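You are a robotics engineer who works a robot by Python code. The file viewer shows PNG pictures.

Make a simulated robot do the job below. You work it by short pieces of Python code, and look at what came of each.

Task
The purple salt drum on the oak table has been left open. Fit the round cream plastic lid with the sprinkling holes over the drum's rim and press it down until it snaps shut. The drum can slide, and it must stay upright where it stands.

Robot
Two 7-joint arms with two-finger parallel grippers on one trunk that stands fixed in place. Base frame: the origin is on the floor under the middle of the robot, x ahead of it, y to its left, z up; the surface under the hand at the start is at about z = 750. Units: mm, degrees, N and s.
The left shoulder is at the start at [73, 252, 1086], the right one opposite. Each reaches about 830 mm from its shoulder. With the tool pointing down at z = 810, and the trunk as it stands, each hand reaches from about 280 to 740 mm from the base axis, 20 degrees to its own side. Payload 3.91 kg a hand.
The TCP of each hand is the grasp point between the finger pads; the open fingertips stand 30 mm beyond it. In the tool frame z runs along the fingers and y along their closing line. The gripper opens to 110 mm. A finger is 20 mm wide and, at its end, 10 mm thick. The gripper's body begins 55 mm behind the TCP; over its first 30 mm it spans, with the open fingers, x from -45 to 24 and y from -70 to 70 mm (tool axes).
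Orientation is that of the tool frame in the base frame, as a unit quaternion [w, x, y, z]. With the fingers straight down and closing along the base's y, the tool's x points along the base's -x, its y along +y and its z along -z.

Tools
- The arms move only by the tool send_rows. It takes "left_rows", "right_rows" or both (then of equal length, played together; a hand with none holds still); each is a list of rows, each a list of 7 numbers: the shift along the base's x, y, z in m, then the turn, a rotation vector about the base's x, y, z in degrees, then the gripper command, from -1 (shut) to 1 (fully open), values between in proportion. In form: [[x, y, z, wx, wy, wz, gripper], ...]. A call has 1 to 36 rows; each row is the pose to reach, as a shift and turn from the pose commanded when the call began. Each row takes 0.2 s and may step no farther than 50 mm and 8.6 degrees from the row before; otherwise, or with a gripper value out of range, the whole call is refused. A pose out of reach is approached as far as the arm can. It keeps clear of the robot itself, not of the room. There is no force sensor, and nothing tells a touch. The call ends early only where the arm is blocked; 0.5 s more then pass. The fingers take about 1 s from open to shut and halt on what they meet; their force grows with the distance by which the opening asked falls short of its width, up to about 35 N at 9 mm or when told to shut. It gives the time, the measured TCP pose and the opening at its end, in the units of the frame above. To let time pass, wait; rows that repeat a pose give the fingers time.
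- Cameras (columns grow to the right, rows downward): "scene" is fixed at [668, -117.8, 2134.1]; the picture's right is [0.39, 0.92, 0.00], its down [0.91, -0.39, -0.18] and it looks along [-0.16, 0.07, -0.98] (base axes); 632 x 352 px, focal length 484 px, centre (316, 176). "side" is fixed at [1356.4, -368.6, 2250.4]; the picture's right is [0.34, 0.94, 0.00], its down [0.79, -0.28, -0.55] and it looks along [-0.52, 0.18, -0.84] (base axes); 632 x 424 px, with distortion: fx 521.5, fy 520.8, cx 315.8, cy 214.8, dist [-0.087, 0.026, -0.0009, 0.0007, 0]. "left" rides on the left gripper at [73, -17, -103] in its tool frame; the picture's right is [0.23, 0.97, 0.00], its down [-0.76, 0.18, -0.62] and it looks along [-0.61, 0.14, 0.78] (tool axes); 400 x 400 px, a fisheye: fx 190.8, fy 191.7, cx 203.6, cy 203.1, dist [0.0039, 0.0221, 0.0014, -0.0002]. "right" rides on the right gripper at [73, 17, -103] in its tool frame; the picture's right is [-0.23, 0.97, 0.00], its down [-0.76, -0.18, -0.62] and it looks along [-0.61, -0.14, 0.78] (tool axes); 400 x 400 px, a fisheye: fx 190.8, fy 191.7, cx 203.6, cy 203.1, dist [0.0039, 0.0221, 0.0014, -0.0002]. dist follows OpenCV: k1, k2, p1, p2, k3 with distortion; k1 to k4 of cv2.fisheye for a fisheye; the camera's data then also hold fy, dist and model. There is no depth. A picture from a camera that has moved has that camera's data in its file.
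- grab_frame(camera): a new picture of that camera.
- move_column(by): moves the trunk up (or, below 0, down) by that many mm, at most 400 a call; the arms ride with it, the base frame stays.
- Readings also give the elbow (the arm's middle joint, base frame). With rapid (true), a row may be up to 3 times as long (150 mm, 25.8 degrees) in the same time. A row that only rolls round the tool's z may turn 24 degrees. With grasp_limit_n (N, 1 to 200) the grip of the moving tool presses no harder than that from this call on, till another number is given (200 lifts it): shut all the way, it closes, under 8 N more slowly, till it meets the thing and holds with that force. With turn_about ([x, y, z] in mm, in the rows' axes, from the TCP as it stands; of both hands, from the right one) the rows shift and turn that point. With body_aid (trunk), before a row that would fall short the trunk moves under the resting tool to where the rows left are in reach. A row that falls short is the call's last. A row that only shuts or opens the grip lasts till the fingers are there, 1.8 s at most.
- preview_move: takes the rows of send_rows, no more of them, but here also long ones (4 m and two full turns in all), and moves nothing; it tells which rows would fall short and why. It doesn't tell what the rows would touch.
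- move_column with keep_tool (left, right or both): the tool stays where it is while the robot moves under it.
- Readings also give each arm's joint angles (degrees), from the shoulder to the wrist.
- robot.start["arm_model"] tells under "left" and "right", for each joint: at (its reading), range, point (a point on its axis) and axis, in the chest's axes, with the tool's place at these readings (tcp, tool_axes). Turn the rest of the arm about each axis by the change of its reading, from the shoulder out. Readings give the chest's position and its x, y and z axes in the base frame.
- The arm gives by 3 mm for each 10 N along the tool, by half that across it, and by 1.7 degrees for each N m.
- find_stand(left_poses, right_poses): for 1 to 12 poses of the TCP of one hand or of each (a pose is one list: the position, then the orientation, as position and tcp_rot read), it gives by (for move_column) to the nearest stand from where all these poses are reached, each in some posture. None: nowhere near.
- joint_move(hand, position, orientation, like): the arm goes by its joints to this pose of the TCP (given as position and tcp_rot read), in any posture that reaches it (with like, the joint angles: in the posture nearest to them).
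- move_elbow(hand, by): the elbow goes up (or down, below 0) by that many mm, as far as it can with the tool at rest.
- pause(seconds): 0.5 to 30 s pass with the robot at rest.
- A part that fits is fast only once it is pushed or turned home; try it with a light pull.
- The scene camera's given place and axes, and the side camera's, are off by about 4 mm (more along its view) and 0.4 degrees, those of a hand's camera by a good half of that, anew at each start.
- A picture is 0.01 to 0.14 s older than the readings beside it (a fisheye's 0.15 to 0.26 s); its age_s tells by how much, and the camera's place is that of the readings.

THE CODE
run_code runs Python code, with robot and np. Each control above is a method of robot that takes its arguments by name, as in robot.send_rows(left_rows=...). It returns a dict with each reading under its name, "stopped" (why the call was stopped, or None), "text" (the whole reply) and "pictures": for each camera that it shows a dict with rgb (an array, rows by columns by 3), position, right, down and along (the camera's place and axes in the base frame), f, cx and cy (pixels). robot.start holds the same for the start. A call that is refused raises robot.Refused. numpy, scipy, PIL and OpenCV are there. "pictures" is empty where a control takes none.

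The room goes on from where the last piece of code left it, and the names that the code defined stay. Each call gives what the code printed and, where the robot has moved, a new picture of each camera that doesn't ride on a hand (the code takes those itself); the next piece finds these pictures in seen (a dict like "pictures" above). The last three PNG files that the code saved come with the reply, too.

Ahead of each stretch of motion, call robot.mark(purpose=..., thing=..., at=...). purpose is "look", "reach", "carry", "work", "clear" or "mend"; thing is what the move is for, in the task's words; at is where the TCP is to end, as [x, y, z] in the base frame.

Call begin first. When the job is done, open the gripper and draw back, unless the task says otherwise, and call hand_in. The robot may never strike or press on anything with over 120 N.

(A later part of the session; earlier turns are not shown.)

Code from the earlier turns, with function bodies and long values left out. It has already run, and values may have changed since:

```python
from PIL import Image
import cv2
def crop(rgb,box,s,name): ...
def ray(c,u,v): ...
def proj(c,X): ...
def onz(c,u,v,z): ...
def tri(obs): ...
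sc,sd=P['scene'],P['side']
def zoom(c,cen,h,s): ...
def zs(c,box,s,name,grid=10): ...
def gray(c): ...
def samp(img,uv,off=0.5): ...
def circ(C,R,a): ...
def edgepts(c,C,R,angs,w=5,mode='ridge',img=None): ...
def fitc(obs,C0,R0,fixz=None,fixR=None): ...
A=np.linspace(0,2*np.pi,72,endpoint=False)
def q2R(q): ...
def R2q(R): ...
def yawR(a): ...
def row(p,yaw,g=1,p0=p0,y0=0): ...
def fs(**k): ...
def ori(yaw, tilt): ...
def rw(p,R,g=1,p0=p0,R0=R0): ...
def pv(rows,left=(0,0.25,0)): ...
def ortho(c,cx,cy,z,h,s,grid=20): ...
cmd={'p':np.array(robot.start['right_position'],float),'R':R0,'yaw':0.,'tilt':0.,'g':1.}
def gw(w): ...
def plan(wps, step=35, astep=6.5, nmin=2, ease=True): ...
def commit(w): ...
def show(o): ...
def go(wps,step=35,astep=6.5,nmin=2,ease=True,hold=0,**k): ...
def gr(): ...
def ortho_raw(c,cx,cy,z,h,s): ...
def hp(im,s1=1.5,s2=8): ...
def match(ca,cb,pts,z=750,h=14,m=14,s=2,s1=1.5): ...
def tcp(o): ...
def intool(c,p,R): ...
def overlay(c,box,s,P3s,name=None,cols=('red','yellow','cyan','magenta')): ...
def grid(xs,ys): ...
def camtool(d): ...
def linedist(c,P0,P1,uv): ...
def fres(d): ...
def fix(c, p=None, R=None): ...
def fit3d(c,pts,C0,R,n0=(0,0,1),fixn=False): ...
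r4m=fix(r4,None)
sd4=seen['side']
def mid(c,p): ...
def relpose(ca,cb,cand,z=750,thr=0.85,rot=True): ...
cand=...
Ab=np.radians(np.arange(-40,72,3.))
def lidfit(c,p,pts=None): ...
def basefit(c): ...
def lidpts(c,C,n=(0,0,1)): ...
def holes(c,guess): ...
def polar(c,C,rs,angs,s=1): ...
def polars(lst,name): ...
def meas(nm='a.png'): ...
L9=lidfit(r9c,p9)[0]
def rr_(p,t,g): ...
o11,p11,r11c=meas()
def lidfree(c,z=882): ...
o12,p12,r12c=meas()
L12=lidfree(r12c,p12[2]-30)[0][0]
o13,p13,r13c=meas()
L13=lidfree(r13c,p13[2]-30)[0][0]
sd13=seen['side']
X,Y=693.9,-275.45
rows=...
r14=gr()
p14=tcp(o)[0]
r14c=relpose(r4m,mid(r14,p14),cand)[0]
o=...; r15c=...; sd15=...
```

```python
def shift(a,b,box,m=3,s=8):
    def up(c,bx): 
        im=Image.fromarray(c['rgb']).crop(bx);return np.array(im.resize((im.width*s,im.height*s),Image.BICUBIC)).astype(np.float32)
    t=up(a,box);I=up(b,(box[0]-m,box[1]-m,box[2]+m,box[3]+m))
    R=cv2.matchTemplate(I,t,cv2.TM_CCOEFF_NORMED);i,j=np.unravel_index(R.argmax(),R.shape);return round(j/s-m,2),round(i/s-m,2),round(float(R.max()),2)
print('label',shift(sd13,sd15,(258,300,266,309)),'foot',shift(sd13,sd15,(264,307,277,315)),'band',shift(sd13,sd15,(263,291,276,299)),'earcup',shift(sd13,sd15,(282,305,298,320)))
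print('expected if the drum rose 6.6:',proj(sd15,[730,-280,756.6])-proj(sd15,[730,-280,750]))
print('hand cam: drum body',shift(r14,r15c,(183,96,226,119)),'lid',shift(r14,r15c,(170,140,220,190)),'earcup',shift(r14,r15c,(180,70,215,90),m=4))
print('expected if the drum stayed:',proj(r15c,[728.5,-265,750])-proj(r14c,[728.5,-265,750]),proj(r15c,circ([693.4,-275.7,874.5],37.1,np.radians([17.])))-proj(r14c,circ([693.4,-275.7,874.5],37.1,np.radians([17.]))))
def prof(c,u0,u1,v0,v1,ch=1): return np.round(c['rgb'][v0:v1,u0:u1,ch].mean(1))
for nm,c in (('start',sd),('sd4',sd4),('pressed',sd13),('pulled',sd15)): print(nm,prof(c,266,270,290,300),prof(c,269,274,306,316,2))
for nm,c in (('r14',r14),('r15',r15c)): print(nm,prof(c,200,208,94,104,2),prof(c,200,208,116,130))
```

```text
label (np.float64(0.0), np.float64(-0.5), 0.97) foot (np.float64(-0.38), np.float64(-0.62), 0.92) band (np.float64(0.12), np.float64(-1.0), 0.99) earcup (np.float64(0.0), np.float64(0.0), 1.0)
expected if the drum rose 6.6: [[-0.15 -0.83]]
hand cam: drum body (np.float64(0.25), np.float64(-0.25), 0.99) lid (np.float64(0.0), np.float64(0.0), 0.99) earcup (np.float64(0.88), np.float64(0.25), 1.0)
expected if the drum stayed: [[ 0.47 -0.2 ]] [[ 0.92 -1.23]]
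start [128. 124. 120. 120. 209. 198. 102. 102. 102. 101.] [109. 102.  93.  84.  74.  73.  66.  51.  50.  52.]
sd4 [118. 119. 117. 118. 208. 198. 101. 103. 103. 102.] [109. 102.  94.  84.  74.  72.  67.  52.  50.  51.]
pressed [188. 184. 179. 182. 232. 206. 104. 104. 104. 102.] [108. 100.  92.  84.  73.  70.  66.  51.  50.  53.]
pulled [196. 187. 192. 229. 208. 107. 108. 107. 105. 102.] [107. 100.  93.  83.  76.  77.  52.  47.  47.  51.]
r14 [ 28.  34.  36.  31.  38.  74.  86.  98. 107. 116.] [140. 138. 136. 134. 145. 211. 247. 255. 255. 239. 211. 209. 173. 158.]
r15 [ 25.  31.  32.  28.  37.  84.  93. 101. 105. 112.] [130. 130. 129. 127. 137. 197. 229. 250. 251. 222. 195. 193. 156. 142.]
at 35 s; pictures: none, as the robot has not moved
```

```python
robot.mark(purpose='carry',thing='purple salt drum',at=[693,-276,906])
o=go([((X,Y,906.0),-150,0,-1)],step=2.5)
robot.mark(purpose='clear',thing='cream plastic lid',at=[620,-255,1020])
o=robot.send_rows(right_rows=[[0,0,0,0,0,0,gw(92)]]);cmd['g']=gw(92);show(o)
o=go([((X-1,Y,945),-150,0,gw(98)),((670,-268,995),-150,0,1),((620,-255,1020),-150,0,1)],step=25)
o16,p16,r16c=meas()
r16=gr();r16m=mid(r16,p16)
Image.fromarray(r16['rgb']).resize((1000,1000),Image.BICUBIC).save('a.png')
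sd16=robot.grab_frame(camera='side')['pictures']['side'];sc16=robot.grab_frame(camera='scene')['pictures']['scene']
Image.fromarray(np.vstack([np.hstack([np.array(zs(c,(235,260,305,325),10,None)) for c in (sd,sd16)]),np.hstack([np.array(zs(c,(228,260,298,325),10,None)) for c in (sc,sc16)])])).save('b.png')
print('foot',shift(sd,sd16,(258,300,280,315)))
C=np.array([694.5,-275.6,882]);pp=edgepts(r16m,C,37.8,A,3,'fall',r16['rgb'][:,:,2].astype(float));print(fit3d(r16m,pp,C,37.8,fixn=True),fit3d(r16m,pp,C,37.8))
```

```text
{'stopped': None, 'time_s': 35.6, 'right_position': [693.6, -275.3, 906.0], 'right_tcp_rot': [-0.002, 0.966, 0.259, -0.001], 'right_grip_width': 74.9, 'right_joint angles': [121.3, 21.8, -89.7, 40.7, -89.8, 90.9, -11.2], 'right_elbow': [391.0, -347.9, 1091.8], 'chest position': [54.9, 0.6, 1097.1]}
cmd [ 693.9  -275.45  906.  ]
{'stopped': None, 'time_s': 36.2, 'right_position': [693.4, -276.7, 905.4], 'right_tcp_rot': [-0.002, 0.966, 0.259, -0.001], 'right_grip_width': 92.2, 'right_joint angles': [121.2, 21.7, -89.7, 40.6, -89.8, 90.8, -11.3], 'right_elbow': [393.9, -345.4, 1091.3], 'chest position': [54.6, 0.7, 1097.1]}
{'stopped': None, 'time_s': 38.3, 'right_position': [618.3, -256.1, 1019.1], 'right_tcp_rot': [0.002, 0.966, 0.26, -0.001], 'right_grip_width': 110.0, 'right_joint angles': [131.8, 33.7, -88.3, 69.9, -84.0, 100.9, 6.8], 'right_elbow': [360.7, -412.7, 1146.7], 'chest position': [55.5, 0.5, 1099.8]}
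cmd [ 620. -255. 1020.]
{'stopped': None, 'time_s': 38.8, 'right_position': [618.5, -256.3, 1018.9], 'right_tcp_rot': [0.002, 0.966, 0.26, -0.001], 'right_grip_width': 110.0, 'right_joint angles': [131.7, 33.7, -88.3, 69.7, -83.9, 101.0, 6.7], 'right_elbow': [360.7, -412.7, 1146.7], 'chest position': [55.5, 0.4, 1099.8]}
rel [ 0.81 -0.71 -0.46 -0.03 -0.02 -0.04] 15 0.05 cam [ 688.23 -234.98 1117.48]
foot (np.float64(0.0), np.float64(0.0), 0.99)
(array([ 692.89, -273.9 ,  883.71]), array([0., 0., 1.]), 0.19191391573744454) (array([ 692.43, -273.79,  883.65]), array([-0.07,  0.01,  1.  ]), 0.14719729861252517)
at 39 s; pictures: scene, side, a.png, b.png
```

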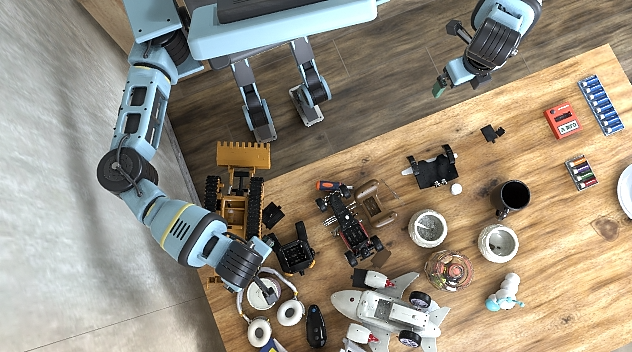

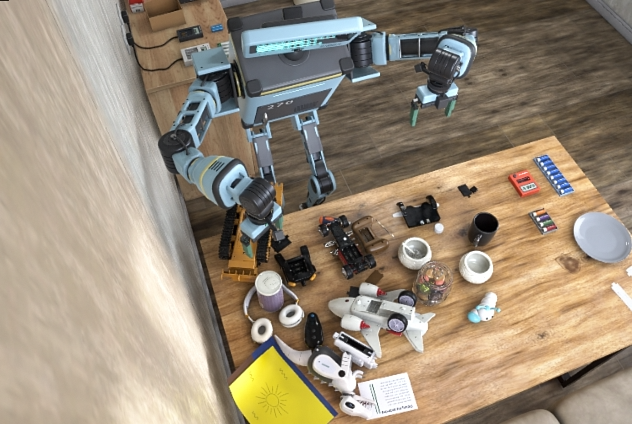

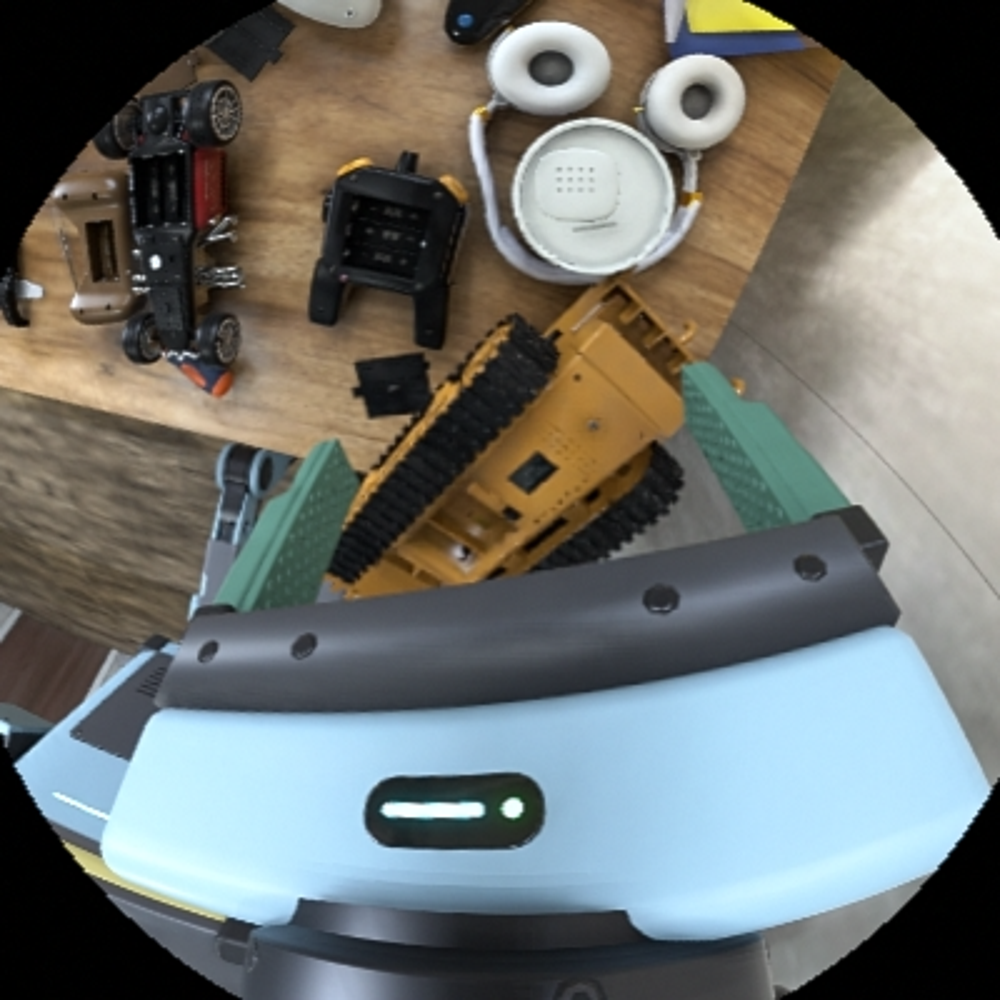

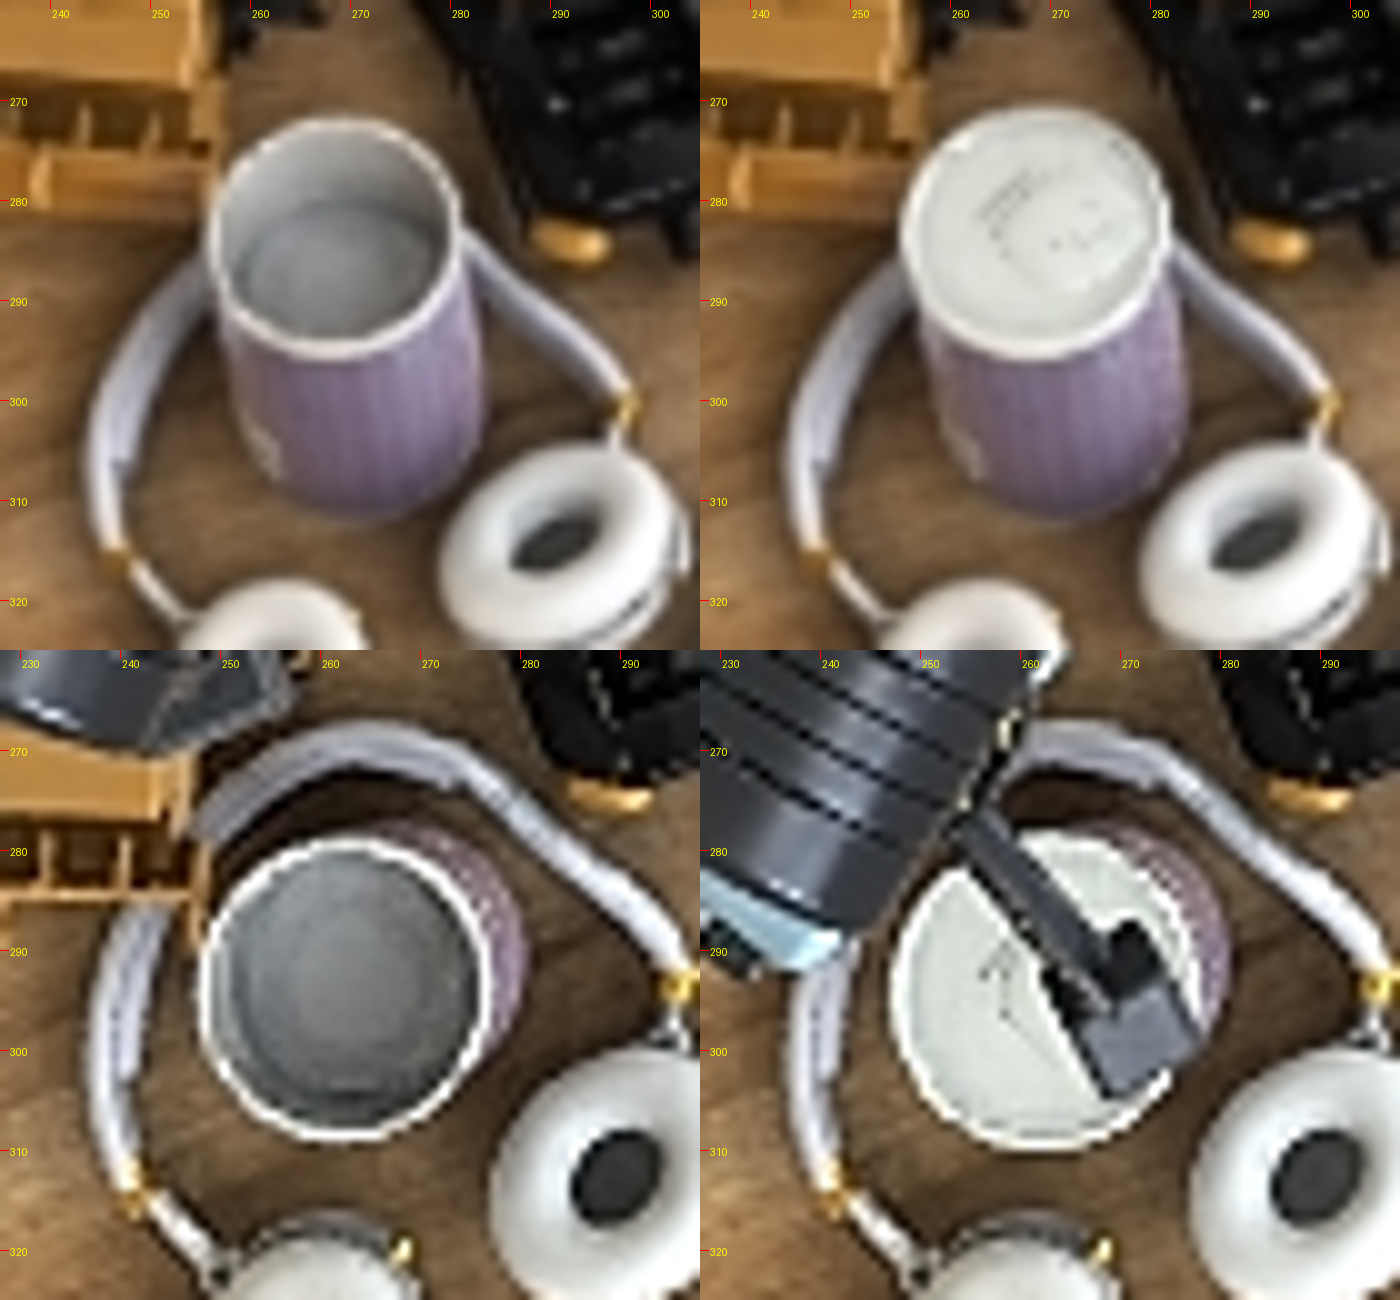

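```python
def df(a,b):
    A_=cv2.GaussianBlur(a['rgb'].astype(np.float32),(0,0),0.8);B_=cv2.GaussianBlur(b['rgb'].astype(np.float32),(0,0),0.8);B_*=A_.mean((0,1))/B_.mean((0,1))
    return np.clip(np.abs(A_-B_).max(2)*3,0,255).astype(np.uint8)
Image.fromarray(np.vstack([df(sc,sc16),df(sd,sd16)])).resize((1011,1242)).save('a.png')
```

```text
at 39 s; pictures: a.png
```

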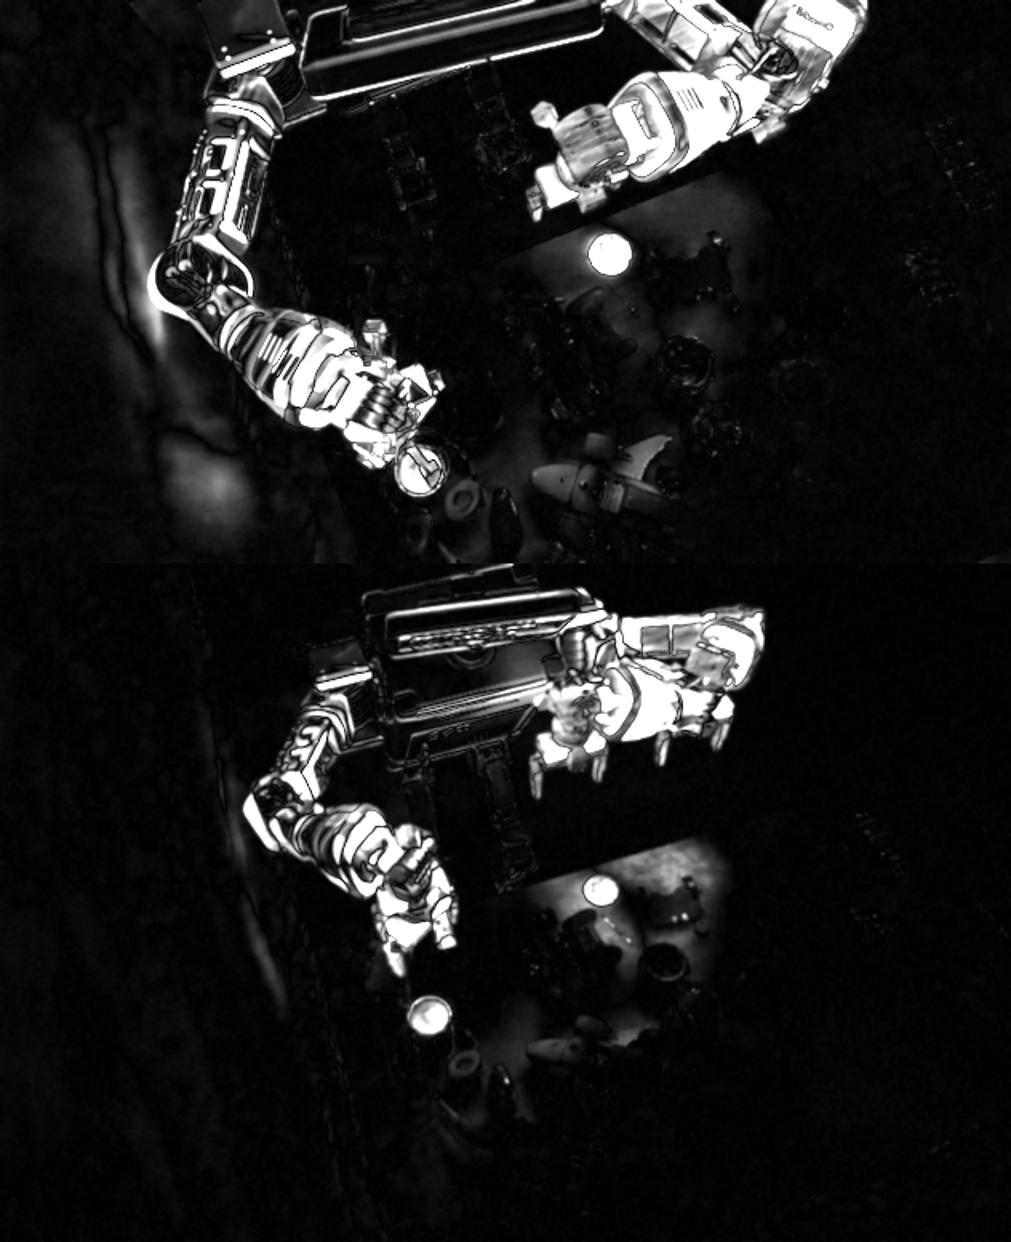

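Request:
hand_in()

```text
Handed in.
```

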